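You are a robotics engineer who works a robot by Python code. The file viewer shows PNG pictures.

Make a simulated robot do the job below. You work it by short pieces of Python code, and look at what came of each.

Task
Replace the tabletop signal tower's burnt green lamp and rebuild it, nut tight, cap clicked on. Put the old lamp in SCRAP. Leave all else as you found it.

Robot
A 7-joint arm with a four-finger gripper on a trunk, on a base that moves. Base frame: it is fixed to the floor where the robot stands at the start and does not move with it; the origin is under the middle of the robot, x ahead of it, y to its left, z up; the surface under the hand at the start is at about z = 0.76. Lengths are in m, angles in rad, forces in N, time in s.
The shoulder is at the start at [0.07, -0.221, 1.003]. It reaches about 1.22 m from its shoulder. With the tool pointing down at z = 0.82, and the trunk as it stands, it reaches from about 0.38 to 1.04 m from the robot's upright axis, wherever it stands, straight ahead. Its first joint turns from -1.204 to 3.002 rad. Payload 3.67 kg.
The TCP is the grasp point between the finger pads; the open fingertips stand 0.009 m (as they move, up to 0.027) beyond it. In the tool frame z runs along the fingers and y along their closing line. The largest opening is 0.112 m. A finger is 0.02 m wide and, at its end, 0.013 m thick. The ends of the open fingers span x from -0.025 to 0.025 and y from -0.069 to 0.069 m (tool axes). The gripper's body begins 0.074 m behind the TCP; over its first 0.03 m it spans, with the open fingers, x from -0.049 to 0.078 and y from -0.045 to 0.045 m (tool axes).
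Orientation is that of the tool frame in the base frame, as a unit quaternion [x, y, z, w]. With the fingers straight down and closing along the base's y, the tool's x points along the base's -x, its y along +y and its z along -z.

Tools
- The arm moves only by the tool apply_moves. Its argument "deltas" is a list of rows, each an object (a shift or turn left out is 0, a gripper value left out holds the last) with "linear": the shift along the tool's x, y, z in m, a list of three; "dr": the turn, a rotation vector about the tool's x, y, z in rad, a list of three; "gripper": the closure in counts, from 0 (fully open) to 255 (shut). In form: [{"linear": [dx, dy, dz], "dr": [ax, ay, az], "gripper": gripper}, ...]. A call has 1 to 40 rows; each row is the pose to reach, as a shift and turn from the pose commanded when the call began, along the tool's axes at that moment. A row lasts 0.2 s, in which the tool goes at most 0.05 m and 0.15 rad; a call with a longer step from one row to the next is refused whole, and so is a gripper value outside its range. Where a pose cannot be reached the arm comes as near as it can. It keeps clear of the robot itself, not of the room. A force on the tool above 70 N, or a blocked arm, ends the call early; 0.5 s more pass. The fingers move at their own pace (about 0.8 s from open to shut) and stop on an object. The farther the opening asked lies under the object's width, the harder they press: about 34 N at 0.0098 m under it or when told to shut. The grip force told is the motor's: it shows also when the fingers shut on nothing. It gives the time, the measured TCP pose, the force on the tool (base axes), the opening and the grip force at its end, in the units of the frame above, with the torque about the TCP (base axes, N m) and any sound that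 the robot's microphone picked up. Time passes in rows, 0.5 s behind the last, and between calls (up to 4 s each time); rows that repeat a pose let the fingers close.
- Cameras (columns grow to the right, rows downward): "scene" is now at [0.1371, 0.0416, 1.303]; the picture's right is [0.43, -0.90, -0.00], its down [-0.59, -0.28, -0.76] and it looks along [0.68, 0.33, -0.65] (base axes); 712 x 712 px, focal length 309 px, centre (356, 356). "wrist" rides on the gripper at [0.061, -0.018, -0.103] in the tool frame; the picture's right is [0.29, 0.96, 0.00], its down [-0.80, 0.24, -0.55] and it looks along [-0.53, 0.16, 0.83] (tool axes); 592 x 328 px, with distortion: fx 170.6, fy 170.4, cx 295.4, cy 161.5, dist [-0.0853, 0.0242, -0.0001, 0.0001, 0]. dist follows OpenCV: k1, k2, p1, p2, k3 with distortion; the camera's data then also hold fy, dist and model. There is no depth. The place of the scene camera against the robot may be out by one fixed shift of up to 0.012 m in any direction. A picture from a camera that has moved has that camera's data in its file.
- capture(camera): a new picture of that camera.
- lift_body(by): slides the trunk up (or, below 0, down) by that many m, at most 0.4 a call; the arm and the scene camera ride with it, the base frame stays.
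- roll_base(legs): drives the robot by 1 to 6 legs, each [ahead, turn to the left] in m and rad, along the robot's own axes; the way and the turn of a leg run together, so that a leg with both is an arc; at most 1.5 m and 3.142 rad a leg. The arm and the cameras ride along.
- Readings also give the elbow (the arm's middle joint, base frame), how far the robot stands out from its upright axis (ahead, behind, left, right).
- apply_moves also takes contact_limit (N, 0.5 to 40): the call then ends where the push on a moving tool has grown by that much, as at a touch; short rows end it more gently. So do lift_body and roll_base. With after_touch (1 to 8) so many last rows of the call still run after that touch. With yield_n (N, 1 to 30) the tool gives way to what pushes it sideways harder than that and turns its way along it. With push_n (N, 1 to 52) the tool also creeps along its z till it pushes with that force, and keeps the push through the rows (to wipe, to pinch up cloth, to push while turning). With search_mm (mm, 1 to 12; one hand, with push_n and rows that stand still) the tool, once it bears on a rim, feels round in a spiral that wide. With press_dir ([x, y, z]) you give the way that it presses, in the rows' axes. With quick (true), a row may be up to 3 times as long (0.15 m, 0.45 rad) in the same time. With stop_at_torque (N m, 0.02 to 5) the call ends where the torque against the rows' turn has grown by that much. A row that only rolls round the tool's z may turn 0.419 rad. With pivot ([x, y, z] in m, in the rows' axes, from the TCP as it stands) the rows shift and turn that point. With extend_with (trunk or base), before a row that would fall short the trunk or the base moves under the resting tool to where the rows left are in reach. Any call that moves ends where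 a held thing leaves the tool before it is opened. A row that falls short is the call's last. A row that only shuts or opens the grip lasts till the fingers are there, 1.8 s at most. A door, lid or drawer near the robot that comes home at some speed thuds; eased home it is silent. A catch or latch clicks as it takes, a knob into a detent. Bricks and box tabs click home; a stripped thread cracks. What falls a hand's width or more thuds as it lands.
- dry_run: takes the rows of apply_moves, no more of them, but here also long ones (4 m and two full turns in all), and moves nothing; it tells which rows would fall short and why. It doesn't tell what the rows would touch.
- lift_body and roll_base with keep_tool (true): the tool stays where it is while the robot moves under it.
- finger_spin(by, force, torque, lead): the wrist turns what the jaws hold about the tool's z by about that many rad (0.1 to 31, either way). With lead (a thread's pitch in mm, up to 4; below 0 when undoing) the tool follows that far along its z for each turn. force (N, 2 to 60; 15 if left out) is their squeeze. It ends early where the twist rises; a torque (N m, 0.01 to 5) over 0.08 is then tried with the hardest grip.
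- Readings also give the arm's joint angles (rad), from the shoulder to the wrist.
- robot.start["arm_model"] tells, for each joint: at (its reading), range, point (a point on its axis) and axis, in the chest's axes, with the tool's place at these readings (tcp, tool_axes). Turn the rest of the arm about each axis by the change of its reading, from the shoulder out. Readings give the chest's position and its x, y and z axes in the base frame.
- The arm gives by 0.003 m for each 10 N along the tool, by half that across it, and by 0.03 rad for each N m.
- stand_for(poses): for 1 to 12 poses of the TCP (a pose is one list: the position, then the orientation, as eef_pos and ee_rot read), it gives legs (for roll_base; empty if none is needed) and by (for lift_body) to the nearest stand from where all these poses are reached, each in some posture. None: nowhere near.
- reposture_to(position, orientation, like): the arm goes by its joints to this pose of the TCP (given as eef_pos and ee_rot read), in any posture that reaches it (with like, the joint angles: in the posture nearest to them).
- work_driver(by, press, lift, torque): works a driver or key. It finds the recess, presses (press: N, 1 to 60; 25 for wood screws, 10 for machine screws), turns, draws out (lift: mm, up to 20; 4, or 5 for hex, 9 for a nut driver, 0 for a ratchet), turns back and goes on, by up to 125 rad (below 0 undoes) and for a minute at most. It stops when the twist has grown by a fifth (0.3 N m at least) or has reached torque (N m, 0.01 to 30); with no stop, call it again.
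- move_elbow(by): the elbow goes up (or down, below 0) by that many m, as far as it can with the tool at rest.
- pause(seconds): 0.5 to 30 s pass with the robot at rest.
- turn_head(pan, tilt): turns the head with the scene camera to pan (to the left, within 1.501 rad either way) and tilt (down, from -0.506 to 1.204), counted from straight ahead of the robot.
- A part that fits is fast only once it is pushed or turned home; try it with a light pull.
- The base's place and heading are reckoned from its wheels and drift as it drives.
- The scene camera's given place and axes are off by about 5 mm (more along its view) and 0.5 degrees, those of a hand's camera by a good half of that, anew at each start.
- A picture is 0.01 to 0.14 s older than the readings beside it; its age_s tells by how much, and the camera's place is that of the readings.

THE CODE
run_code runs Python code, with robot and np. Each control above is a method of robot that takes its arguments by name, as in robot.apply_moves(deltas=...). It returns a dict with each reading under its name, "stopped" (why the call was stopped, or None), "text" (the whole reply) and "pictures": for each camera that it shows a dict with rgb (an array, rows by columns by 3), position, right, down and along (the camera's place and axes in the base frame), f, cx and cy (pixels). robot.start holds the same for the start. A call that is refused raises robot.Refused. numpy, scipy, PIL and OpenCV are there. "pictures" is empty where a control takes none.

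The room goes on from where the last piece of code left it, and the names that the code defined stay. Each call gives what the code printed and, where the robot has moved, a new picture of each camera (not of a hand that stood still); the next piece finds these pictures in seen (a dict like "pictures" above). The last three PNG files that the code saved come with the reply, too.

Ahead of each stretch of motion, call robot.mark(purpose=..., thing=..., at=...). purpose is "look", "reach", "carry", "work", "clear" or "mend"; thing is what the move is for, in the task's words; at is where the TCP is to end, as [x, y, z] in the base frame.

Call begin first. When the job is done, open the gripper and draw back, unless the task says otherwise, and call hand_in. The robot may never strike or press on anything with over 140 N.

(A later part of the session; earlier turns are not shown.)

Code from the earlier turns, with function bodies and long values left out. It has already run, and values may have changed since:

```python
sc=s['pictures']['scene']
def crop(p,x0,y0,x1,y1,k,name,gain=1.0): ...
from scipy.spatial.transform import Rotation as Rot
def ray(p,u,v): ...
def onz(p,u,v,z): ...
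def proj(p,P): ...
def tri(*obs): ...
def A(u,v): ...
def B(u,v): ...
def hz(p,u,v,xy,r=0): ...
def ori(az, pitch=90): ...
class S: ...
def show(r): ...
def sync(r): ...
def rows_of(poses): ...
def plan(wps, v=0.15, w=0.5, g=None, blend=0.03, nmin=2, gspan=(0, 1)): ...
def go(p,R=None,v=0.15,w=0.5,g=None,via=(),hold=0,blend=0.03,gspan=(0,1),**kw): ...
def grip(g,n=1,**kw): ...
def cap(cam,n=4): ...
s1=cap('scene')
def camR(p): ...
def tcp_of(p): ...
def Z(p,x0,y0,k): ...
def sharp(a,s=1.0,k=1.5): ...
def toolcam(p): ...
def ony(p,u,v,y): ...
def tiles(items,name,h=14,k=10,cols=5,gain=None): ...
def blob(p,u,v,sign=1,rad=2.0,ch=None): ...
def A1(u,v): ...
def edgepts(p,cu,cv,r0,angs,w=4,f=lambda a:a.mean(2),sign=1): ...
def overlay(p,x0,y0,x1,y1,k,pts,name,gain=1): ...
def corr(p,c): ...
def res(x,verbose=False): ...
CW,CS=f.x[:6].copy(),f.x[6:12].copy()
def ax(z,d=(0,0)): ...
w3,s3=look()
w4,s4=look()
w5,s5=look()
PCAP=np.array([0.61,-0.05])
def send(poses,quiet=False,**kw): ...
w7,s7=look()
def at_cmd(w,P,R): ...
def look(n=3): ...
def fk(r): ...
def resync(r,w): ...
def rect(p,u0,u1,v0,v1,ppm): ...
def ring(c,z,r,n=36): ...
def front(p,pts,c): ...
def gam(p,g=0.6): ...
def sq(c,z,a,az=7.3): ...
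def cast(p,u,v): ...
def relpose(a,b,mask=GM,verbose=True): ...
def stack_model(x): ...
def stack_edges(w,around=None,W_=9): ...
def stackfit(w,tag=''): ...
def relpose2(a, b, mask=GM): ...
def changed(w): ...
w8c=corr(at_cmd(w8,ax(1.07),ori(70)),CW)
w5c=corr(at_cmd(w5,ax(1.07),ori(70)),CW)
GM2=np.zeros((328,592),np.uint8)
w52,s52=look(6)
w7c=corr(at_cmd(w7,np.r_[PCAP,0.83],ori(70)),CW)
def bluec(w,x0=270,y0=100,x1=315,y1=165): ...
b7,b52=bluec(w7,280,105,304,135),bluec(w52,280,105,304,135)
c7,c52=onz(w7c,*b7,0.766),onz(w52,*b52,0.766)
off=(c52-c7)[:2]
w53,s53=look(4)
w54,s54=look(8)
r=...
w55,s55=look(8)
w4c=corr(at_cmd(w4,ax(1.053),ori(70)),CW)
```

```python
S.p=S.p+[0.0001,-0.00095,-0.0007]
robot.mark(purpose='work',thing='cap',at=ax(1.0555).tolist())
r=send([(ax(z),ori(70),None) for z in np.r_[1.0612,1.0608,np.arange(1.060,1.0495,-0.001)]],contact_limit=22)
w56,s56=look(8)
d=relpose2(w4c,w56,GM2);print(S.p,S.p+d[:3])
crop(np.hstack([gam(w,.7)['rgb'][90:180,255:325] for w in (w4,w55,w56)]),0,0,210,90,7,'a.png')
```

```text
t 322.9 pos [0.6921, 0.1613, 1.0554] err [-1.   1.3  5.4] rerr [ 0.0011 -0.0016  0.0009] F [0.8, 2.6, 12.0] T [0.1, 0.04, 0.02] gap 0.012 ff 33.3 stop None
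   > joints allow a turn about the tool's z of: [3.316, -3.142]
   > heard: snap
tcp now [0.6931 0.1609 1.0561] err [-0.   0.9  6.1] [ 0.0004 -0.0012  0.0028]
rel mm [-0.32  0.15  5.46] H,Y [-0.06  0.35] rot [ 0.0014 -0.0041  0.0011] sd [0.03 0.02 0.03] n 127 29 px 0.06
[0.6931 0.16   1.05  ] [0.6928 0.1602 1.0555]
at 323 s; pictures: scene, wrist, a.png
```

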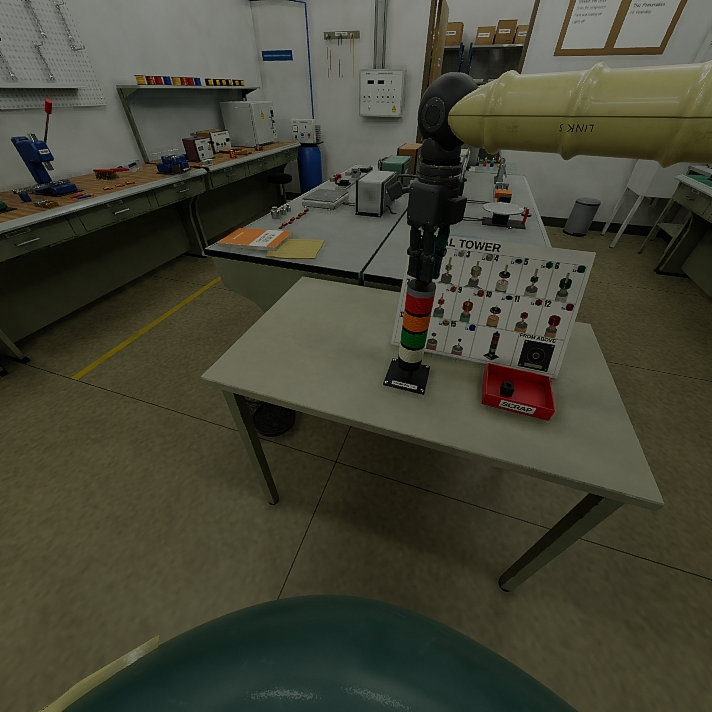

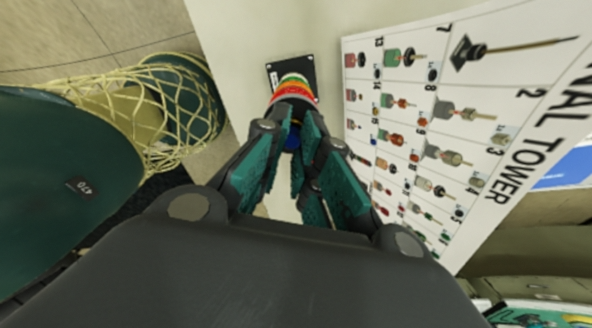

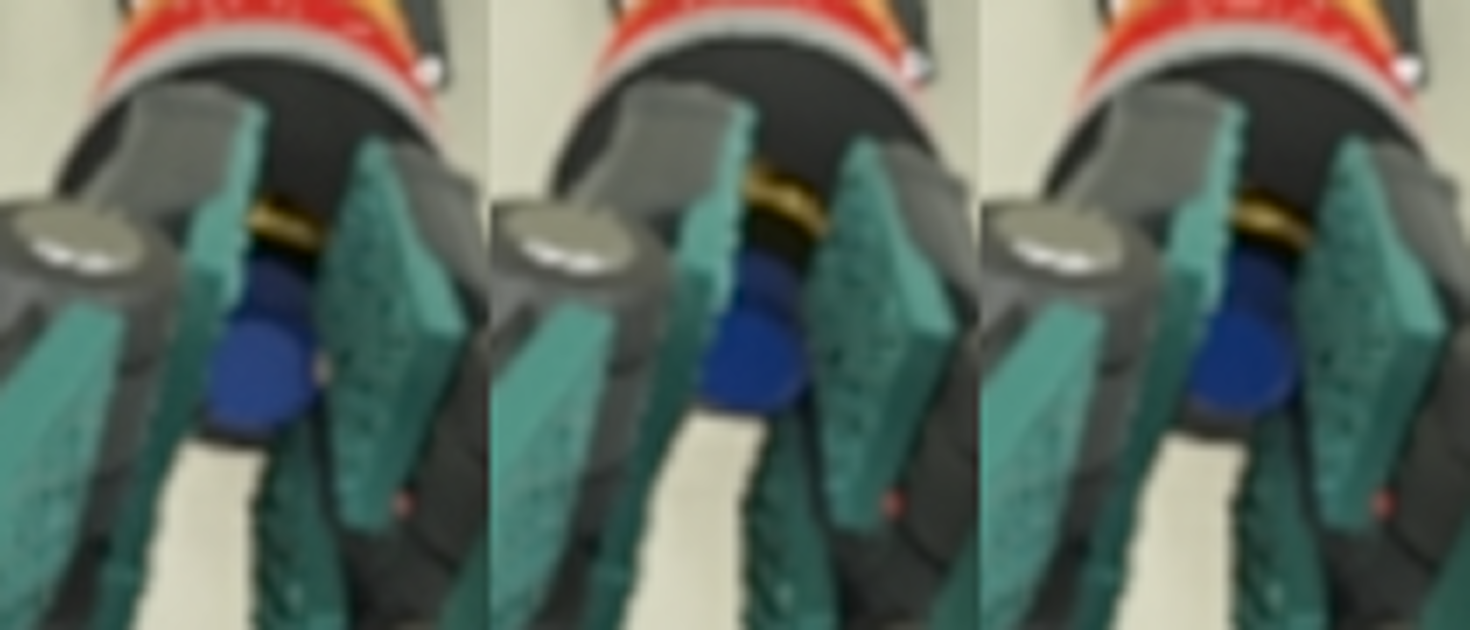

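```python
r=send([(ax(z),ori(70),None) for z in (1.052,1.054,1.054,1.054)])
for i in range(3):
    fz=r['mean force'][2]
    if fz<-1.8:break
    z=S.p[2]+min(0.0012,(fz+2.8)*0.0003)
    r=send([(ax(z),ori(70),None)]*3)
w57,s57=look(4)
d=relpose2(w4c,w57,GM2);print(S.p,S.p+d[:3])
```

```text
t 323.8 pos [0.6922, 0.1613, 1.0554] err [-0.9  1.3  1.4] rerr [0.0005 0.0028 0.0037] F [-0.3, 3.7, 2.1] T [0.14, 0.08, -0.02] gap 0.012 ff 32.5 stop None
   > mean force: [-1.1, 3.75, 3.26]
   > joints allow a turn about the tool's z of: [3.316, -3.142]
t 324.5 pos [0.6922, 0.1613, 1.0554] err [-0.9  1.3  0.2] rerr [-0.0007  0.0044  0.0037] F [-0.2, 2.1, 1.0] T [0.16, 0.12, 0.04] gap 0.012 ff 33.3 stop None
   > mean force: [-1.03, 3.66, 1.06]
   > joints allow a turn about the tool's z of: [3.316, -3.142]
t 325.2 pos [0.6922, 0.1613, 1.0554] err [-0.9  1.3 -1. ] rerr [-0.0007  0.0044  0.0037] F [-1.3, 2.5, -0.9] T [0.12, 0.05, 0.02] gap 0.012 ff 32.5 stop None
   > mean force: [-0.94, 3.63, -1.39]
   > joints allow a turn about the tool's z of: [3.316, -3.142]
t 325.9 pos [0.6922, 0.1613, 1.0553] err [-0.9  1.3 -1.5] rerr [-0.0007  0.0044  0.0037] F [-1.1, 4.9, -2.2] T [0.17, 0.08, -0.01] gap 0.012 ff 32.9 stop None
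   > mean force: [-1.41, 3.52, -1.61]
   > joints allow a turn about the tool's z of: [3.316, -3.142]
tcp now [0.6923 0.1602 1.0545] err [-0.8  0.2 -2.3] [0.0001 0.0029 0.0019]
rel mm [-0.3   0.02 -1.44] H,Y [-0.16  0.25] rot [-0.0018  0.001   0.0017] sd [0.02 0.01 0.02] n 203 29 px 0.05
[0.6931 0.16   1.0568] [0.6928 0.16   1.0553]
at 326 s; pictures: scene, wrist
```

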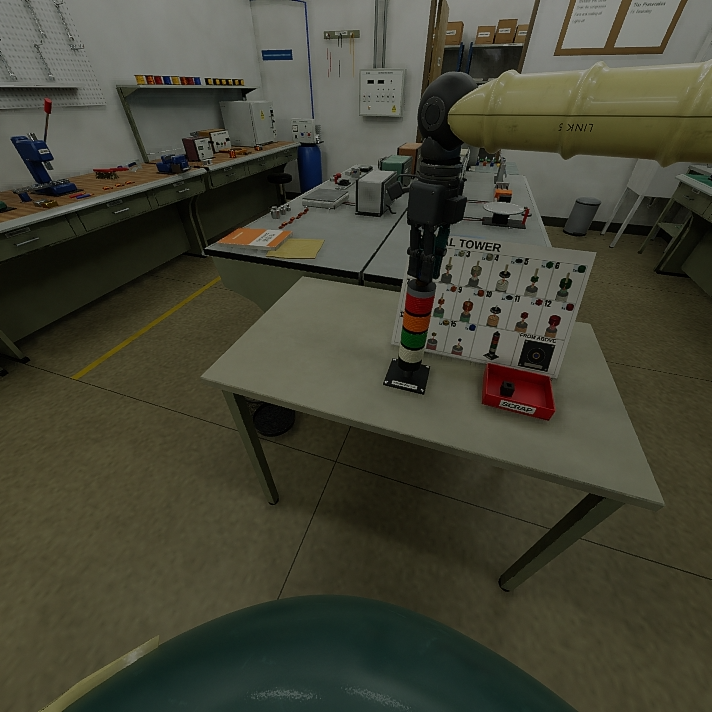

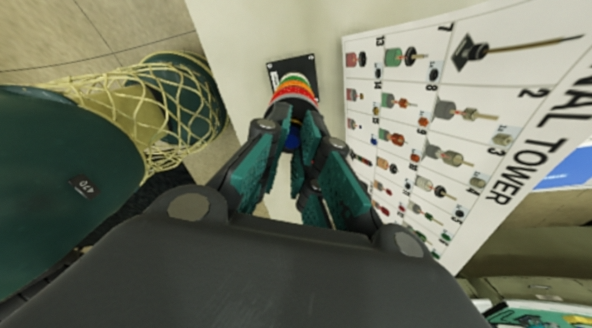

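```python
robot.mark(purpose='clear',thing='cap',at=[0.56,0.10,1.16])
p=ax(1.056,(-0.0002,0.0007))
r=send([(p,ori(70),g) for g in (225,200,170)])
w58,s58=look(6)
r=go([0.56,0.10,1.16],ori(70),via=[(ax(1.135),None)],v=0.13,g=0,blend=0.04,gspan=(0,0.8))
w59,s59=look(8)
crop(np.hstack([w['rgb'][255:400,380:460] for w in (s1,s59)]),0,0,160,145,8,'a.png',2)
crop(np.hstack([w['rgb'][70:190,245:335] for w in (w3,w58)]),0,0,180,120,8,'b.png',1.2)
crop(np.vstack([w['rgb'][225:440,350:620] for w in (sc,s59)]),0,0,270,430,3,'c.png',1.8)
```

```text
t 326.8 pos [0.6923, 0.1612, 1.0552] err [-0.6  0.5 -0.8] rerr [-0.0067  0.0026  0.0009] F [0.8, 0.5, 0.0] T [-0.02, -0.01, -0.02] gap 0.0376 ff 0.2 stop None
   > mean force: [-0.02, -0.16, -0.23]
   > joints allow a turn about the tool's z of: [3.316, -3.142]
tcp now [0.6926 0.1605 1.0552] err [-0.3 -0.2 -0.8] [-0.007   0.0021  0.003 ]
t 329.5 pos [0.5596, 0.1009, 1.1601] err [-0.4  0.9  0.1] rerr [-0.0038 -0.0051  0.0009] F [0.1, 0.3, -0.6] T [-0.03, -0.02, 0.01] gap 0.1115 ff 0.0 stop None
   > joints allow a turn about the tool's z of: [3.316, -3.316]
tcp now [0.5592 0.1    1.1597] err [-0.8 -0.  -0.3] [-0.0033 -0.0063  0.0024]
at 330 s; pictures: scene, wrist, a.png, b.png, c.png
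```

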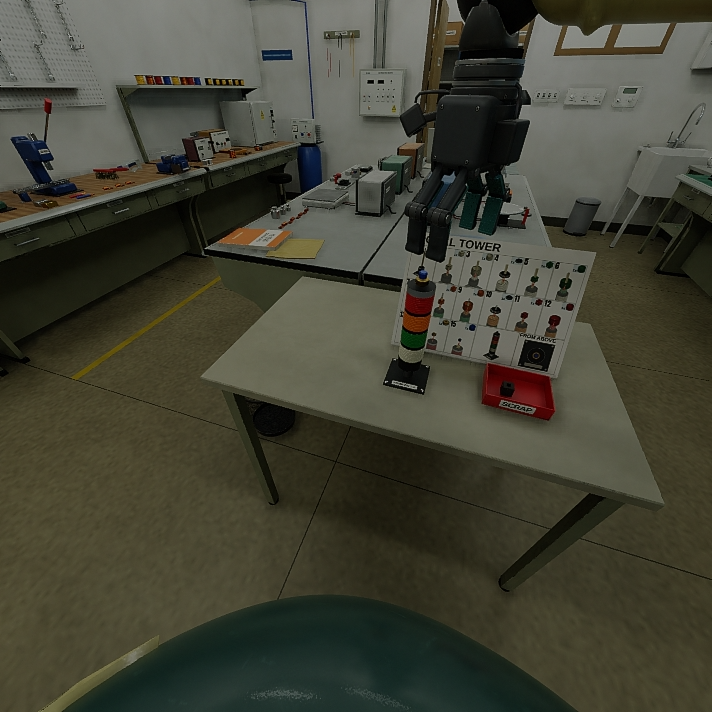

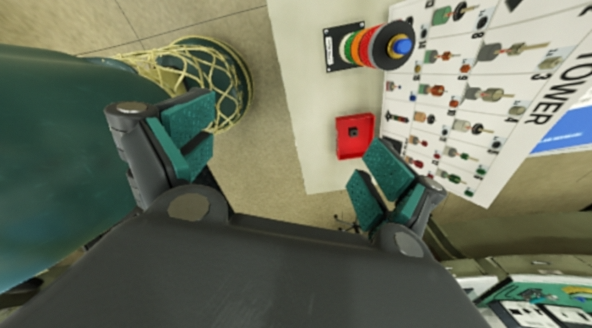

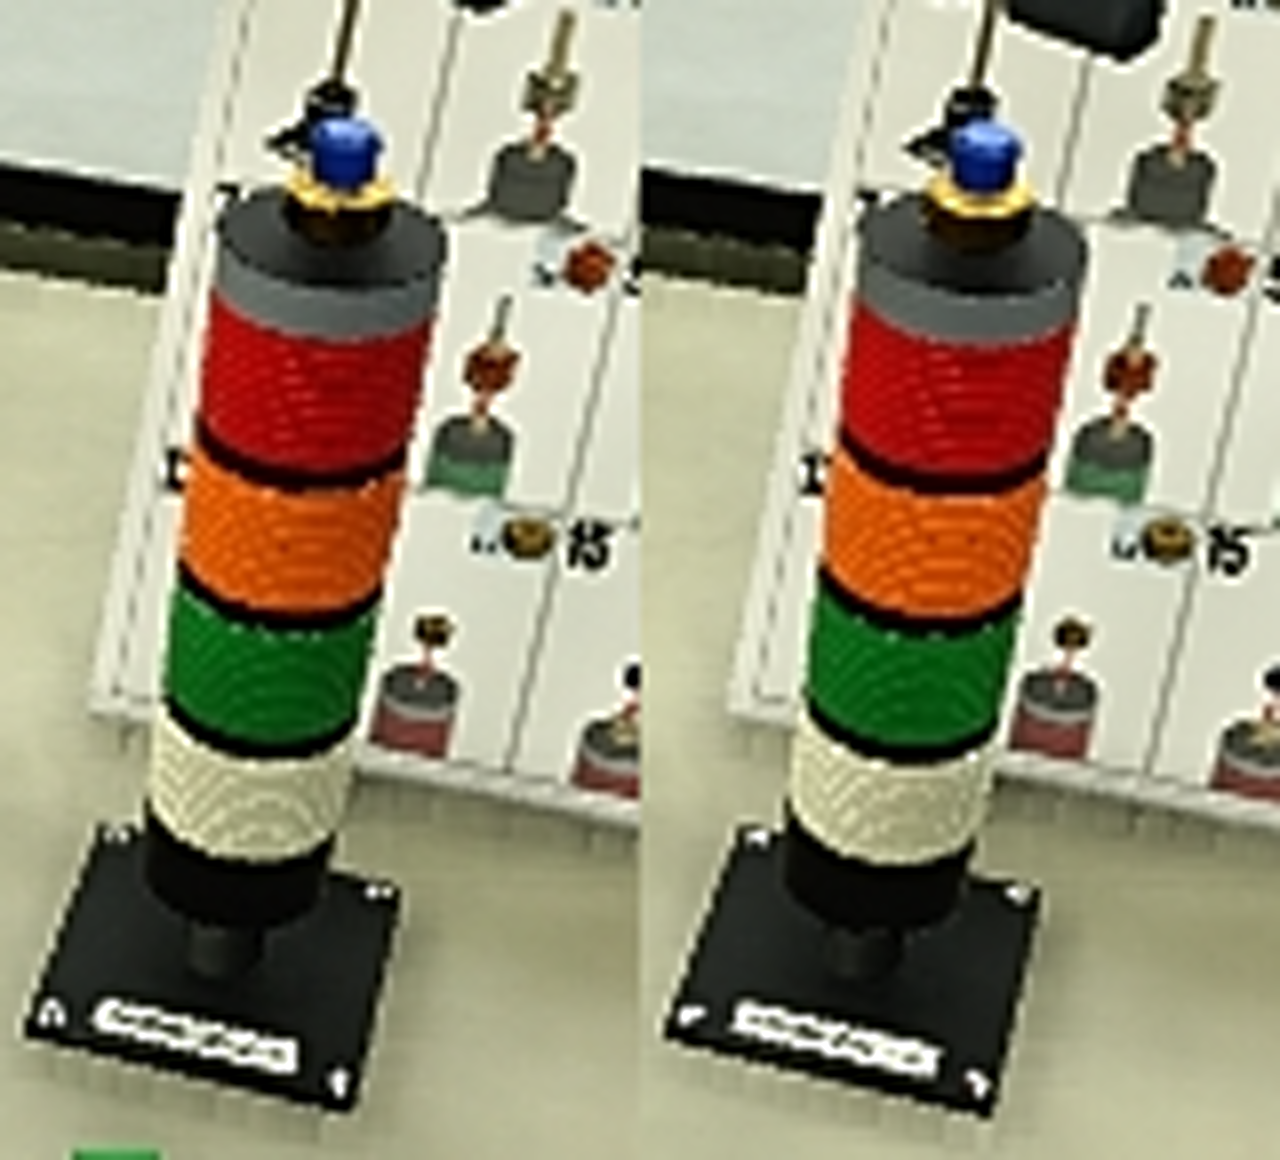

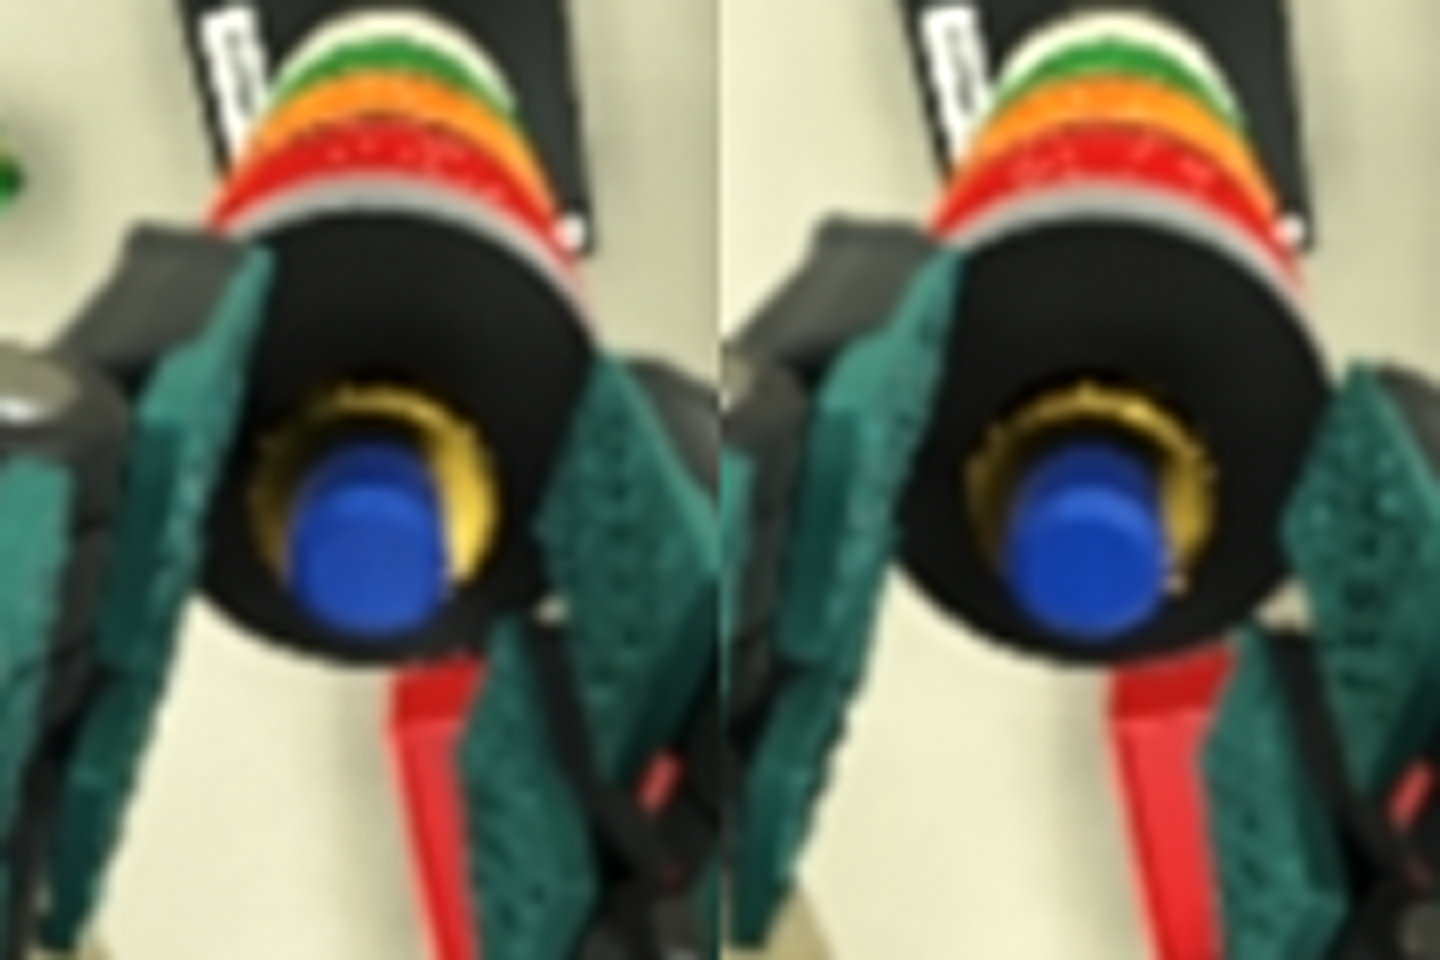

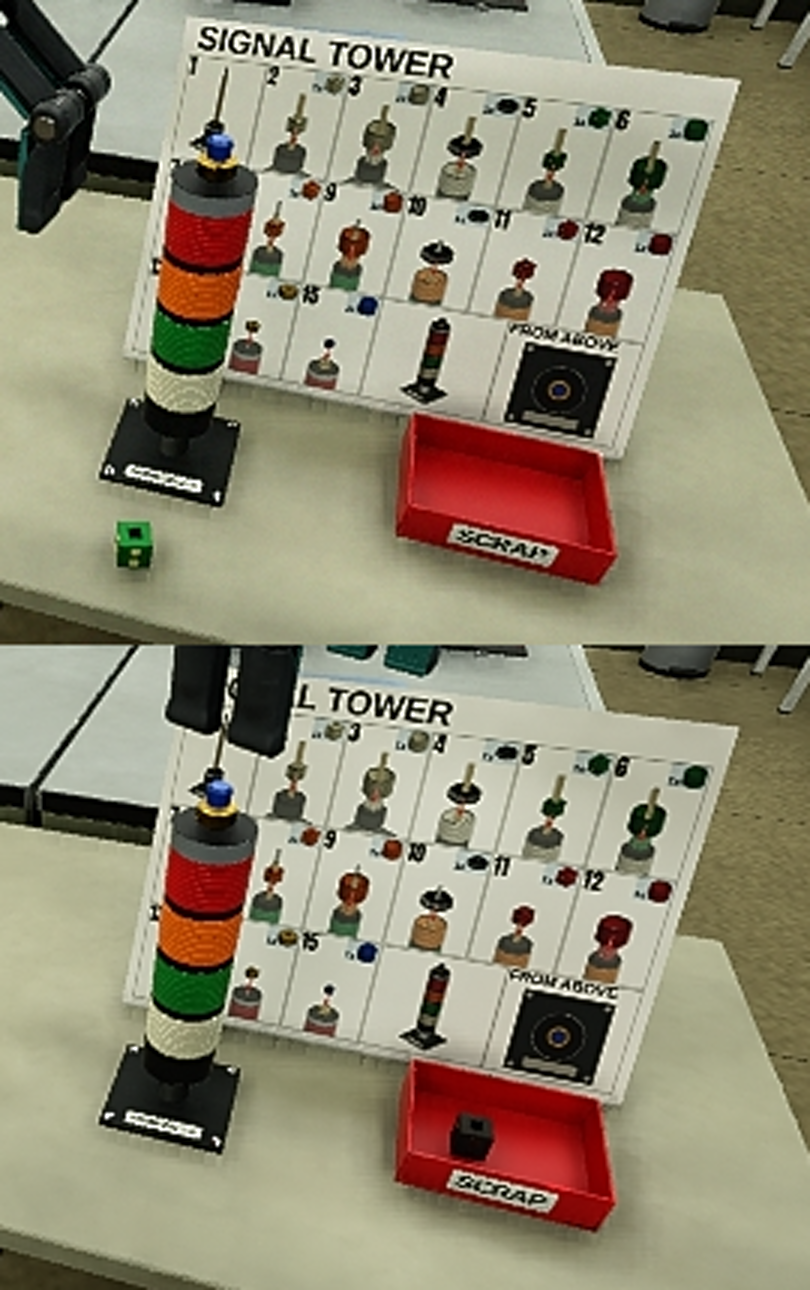

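Request:
hand_in()

```text
Handed in.
```

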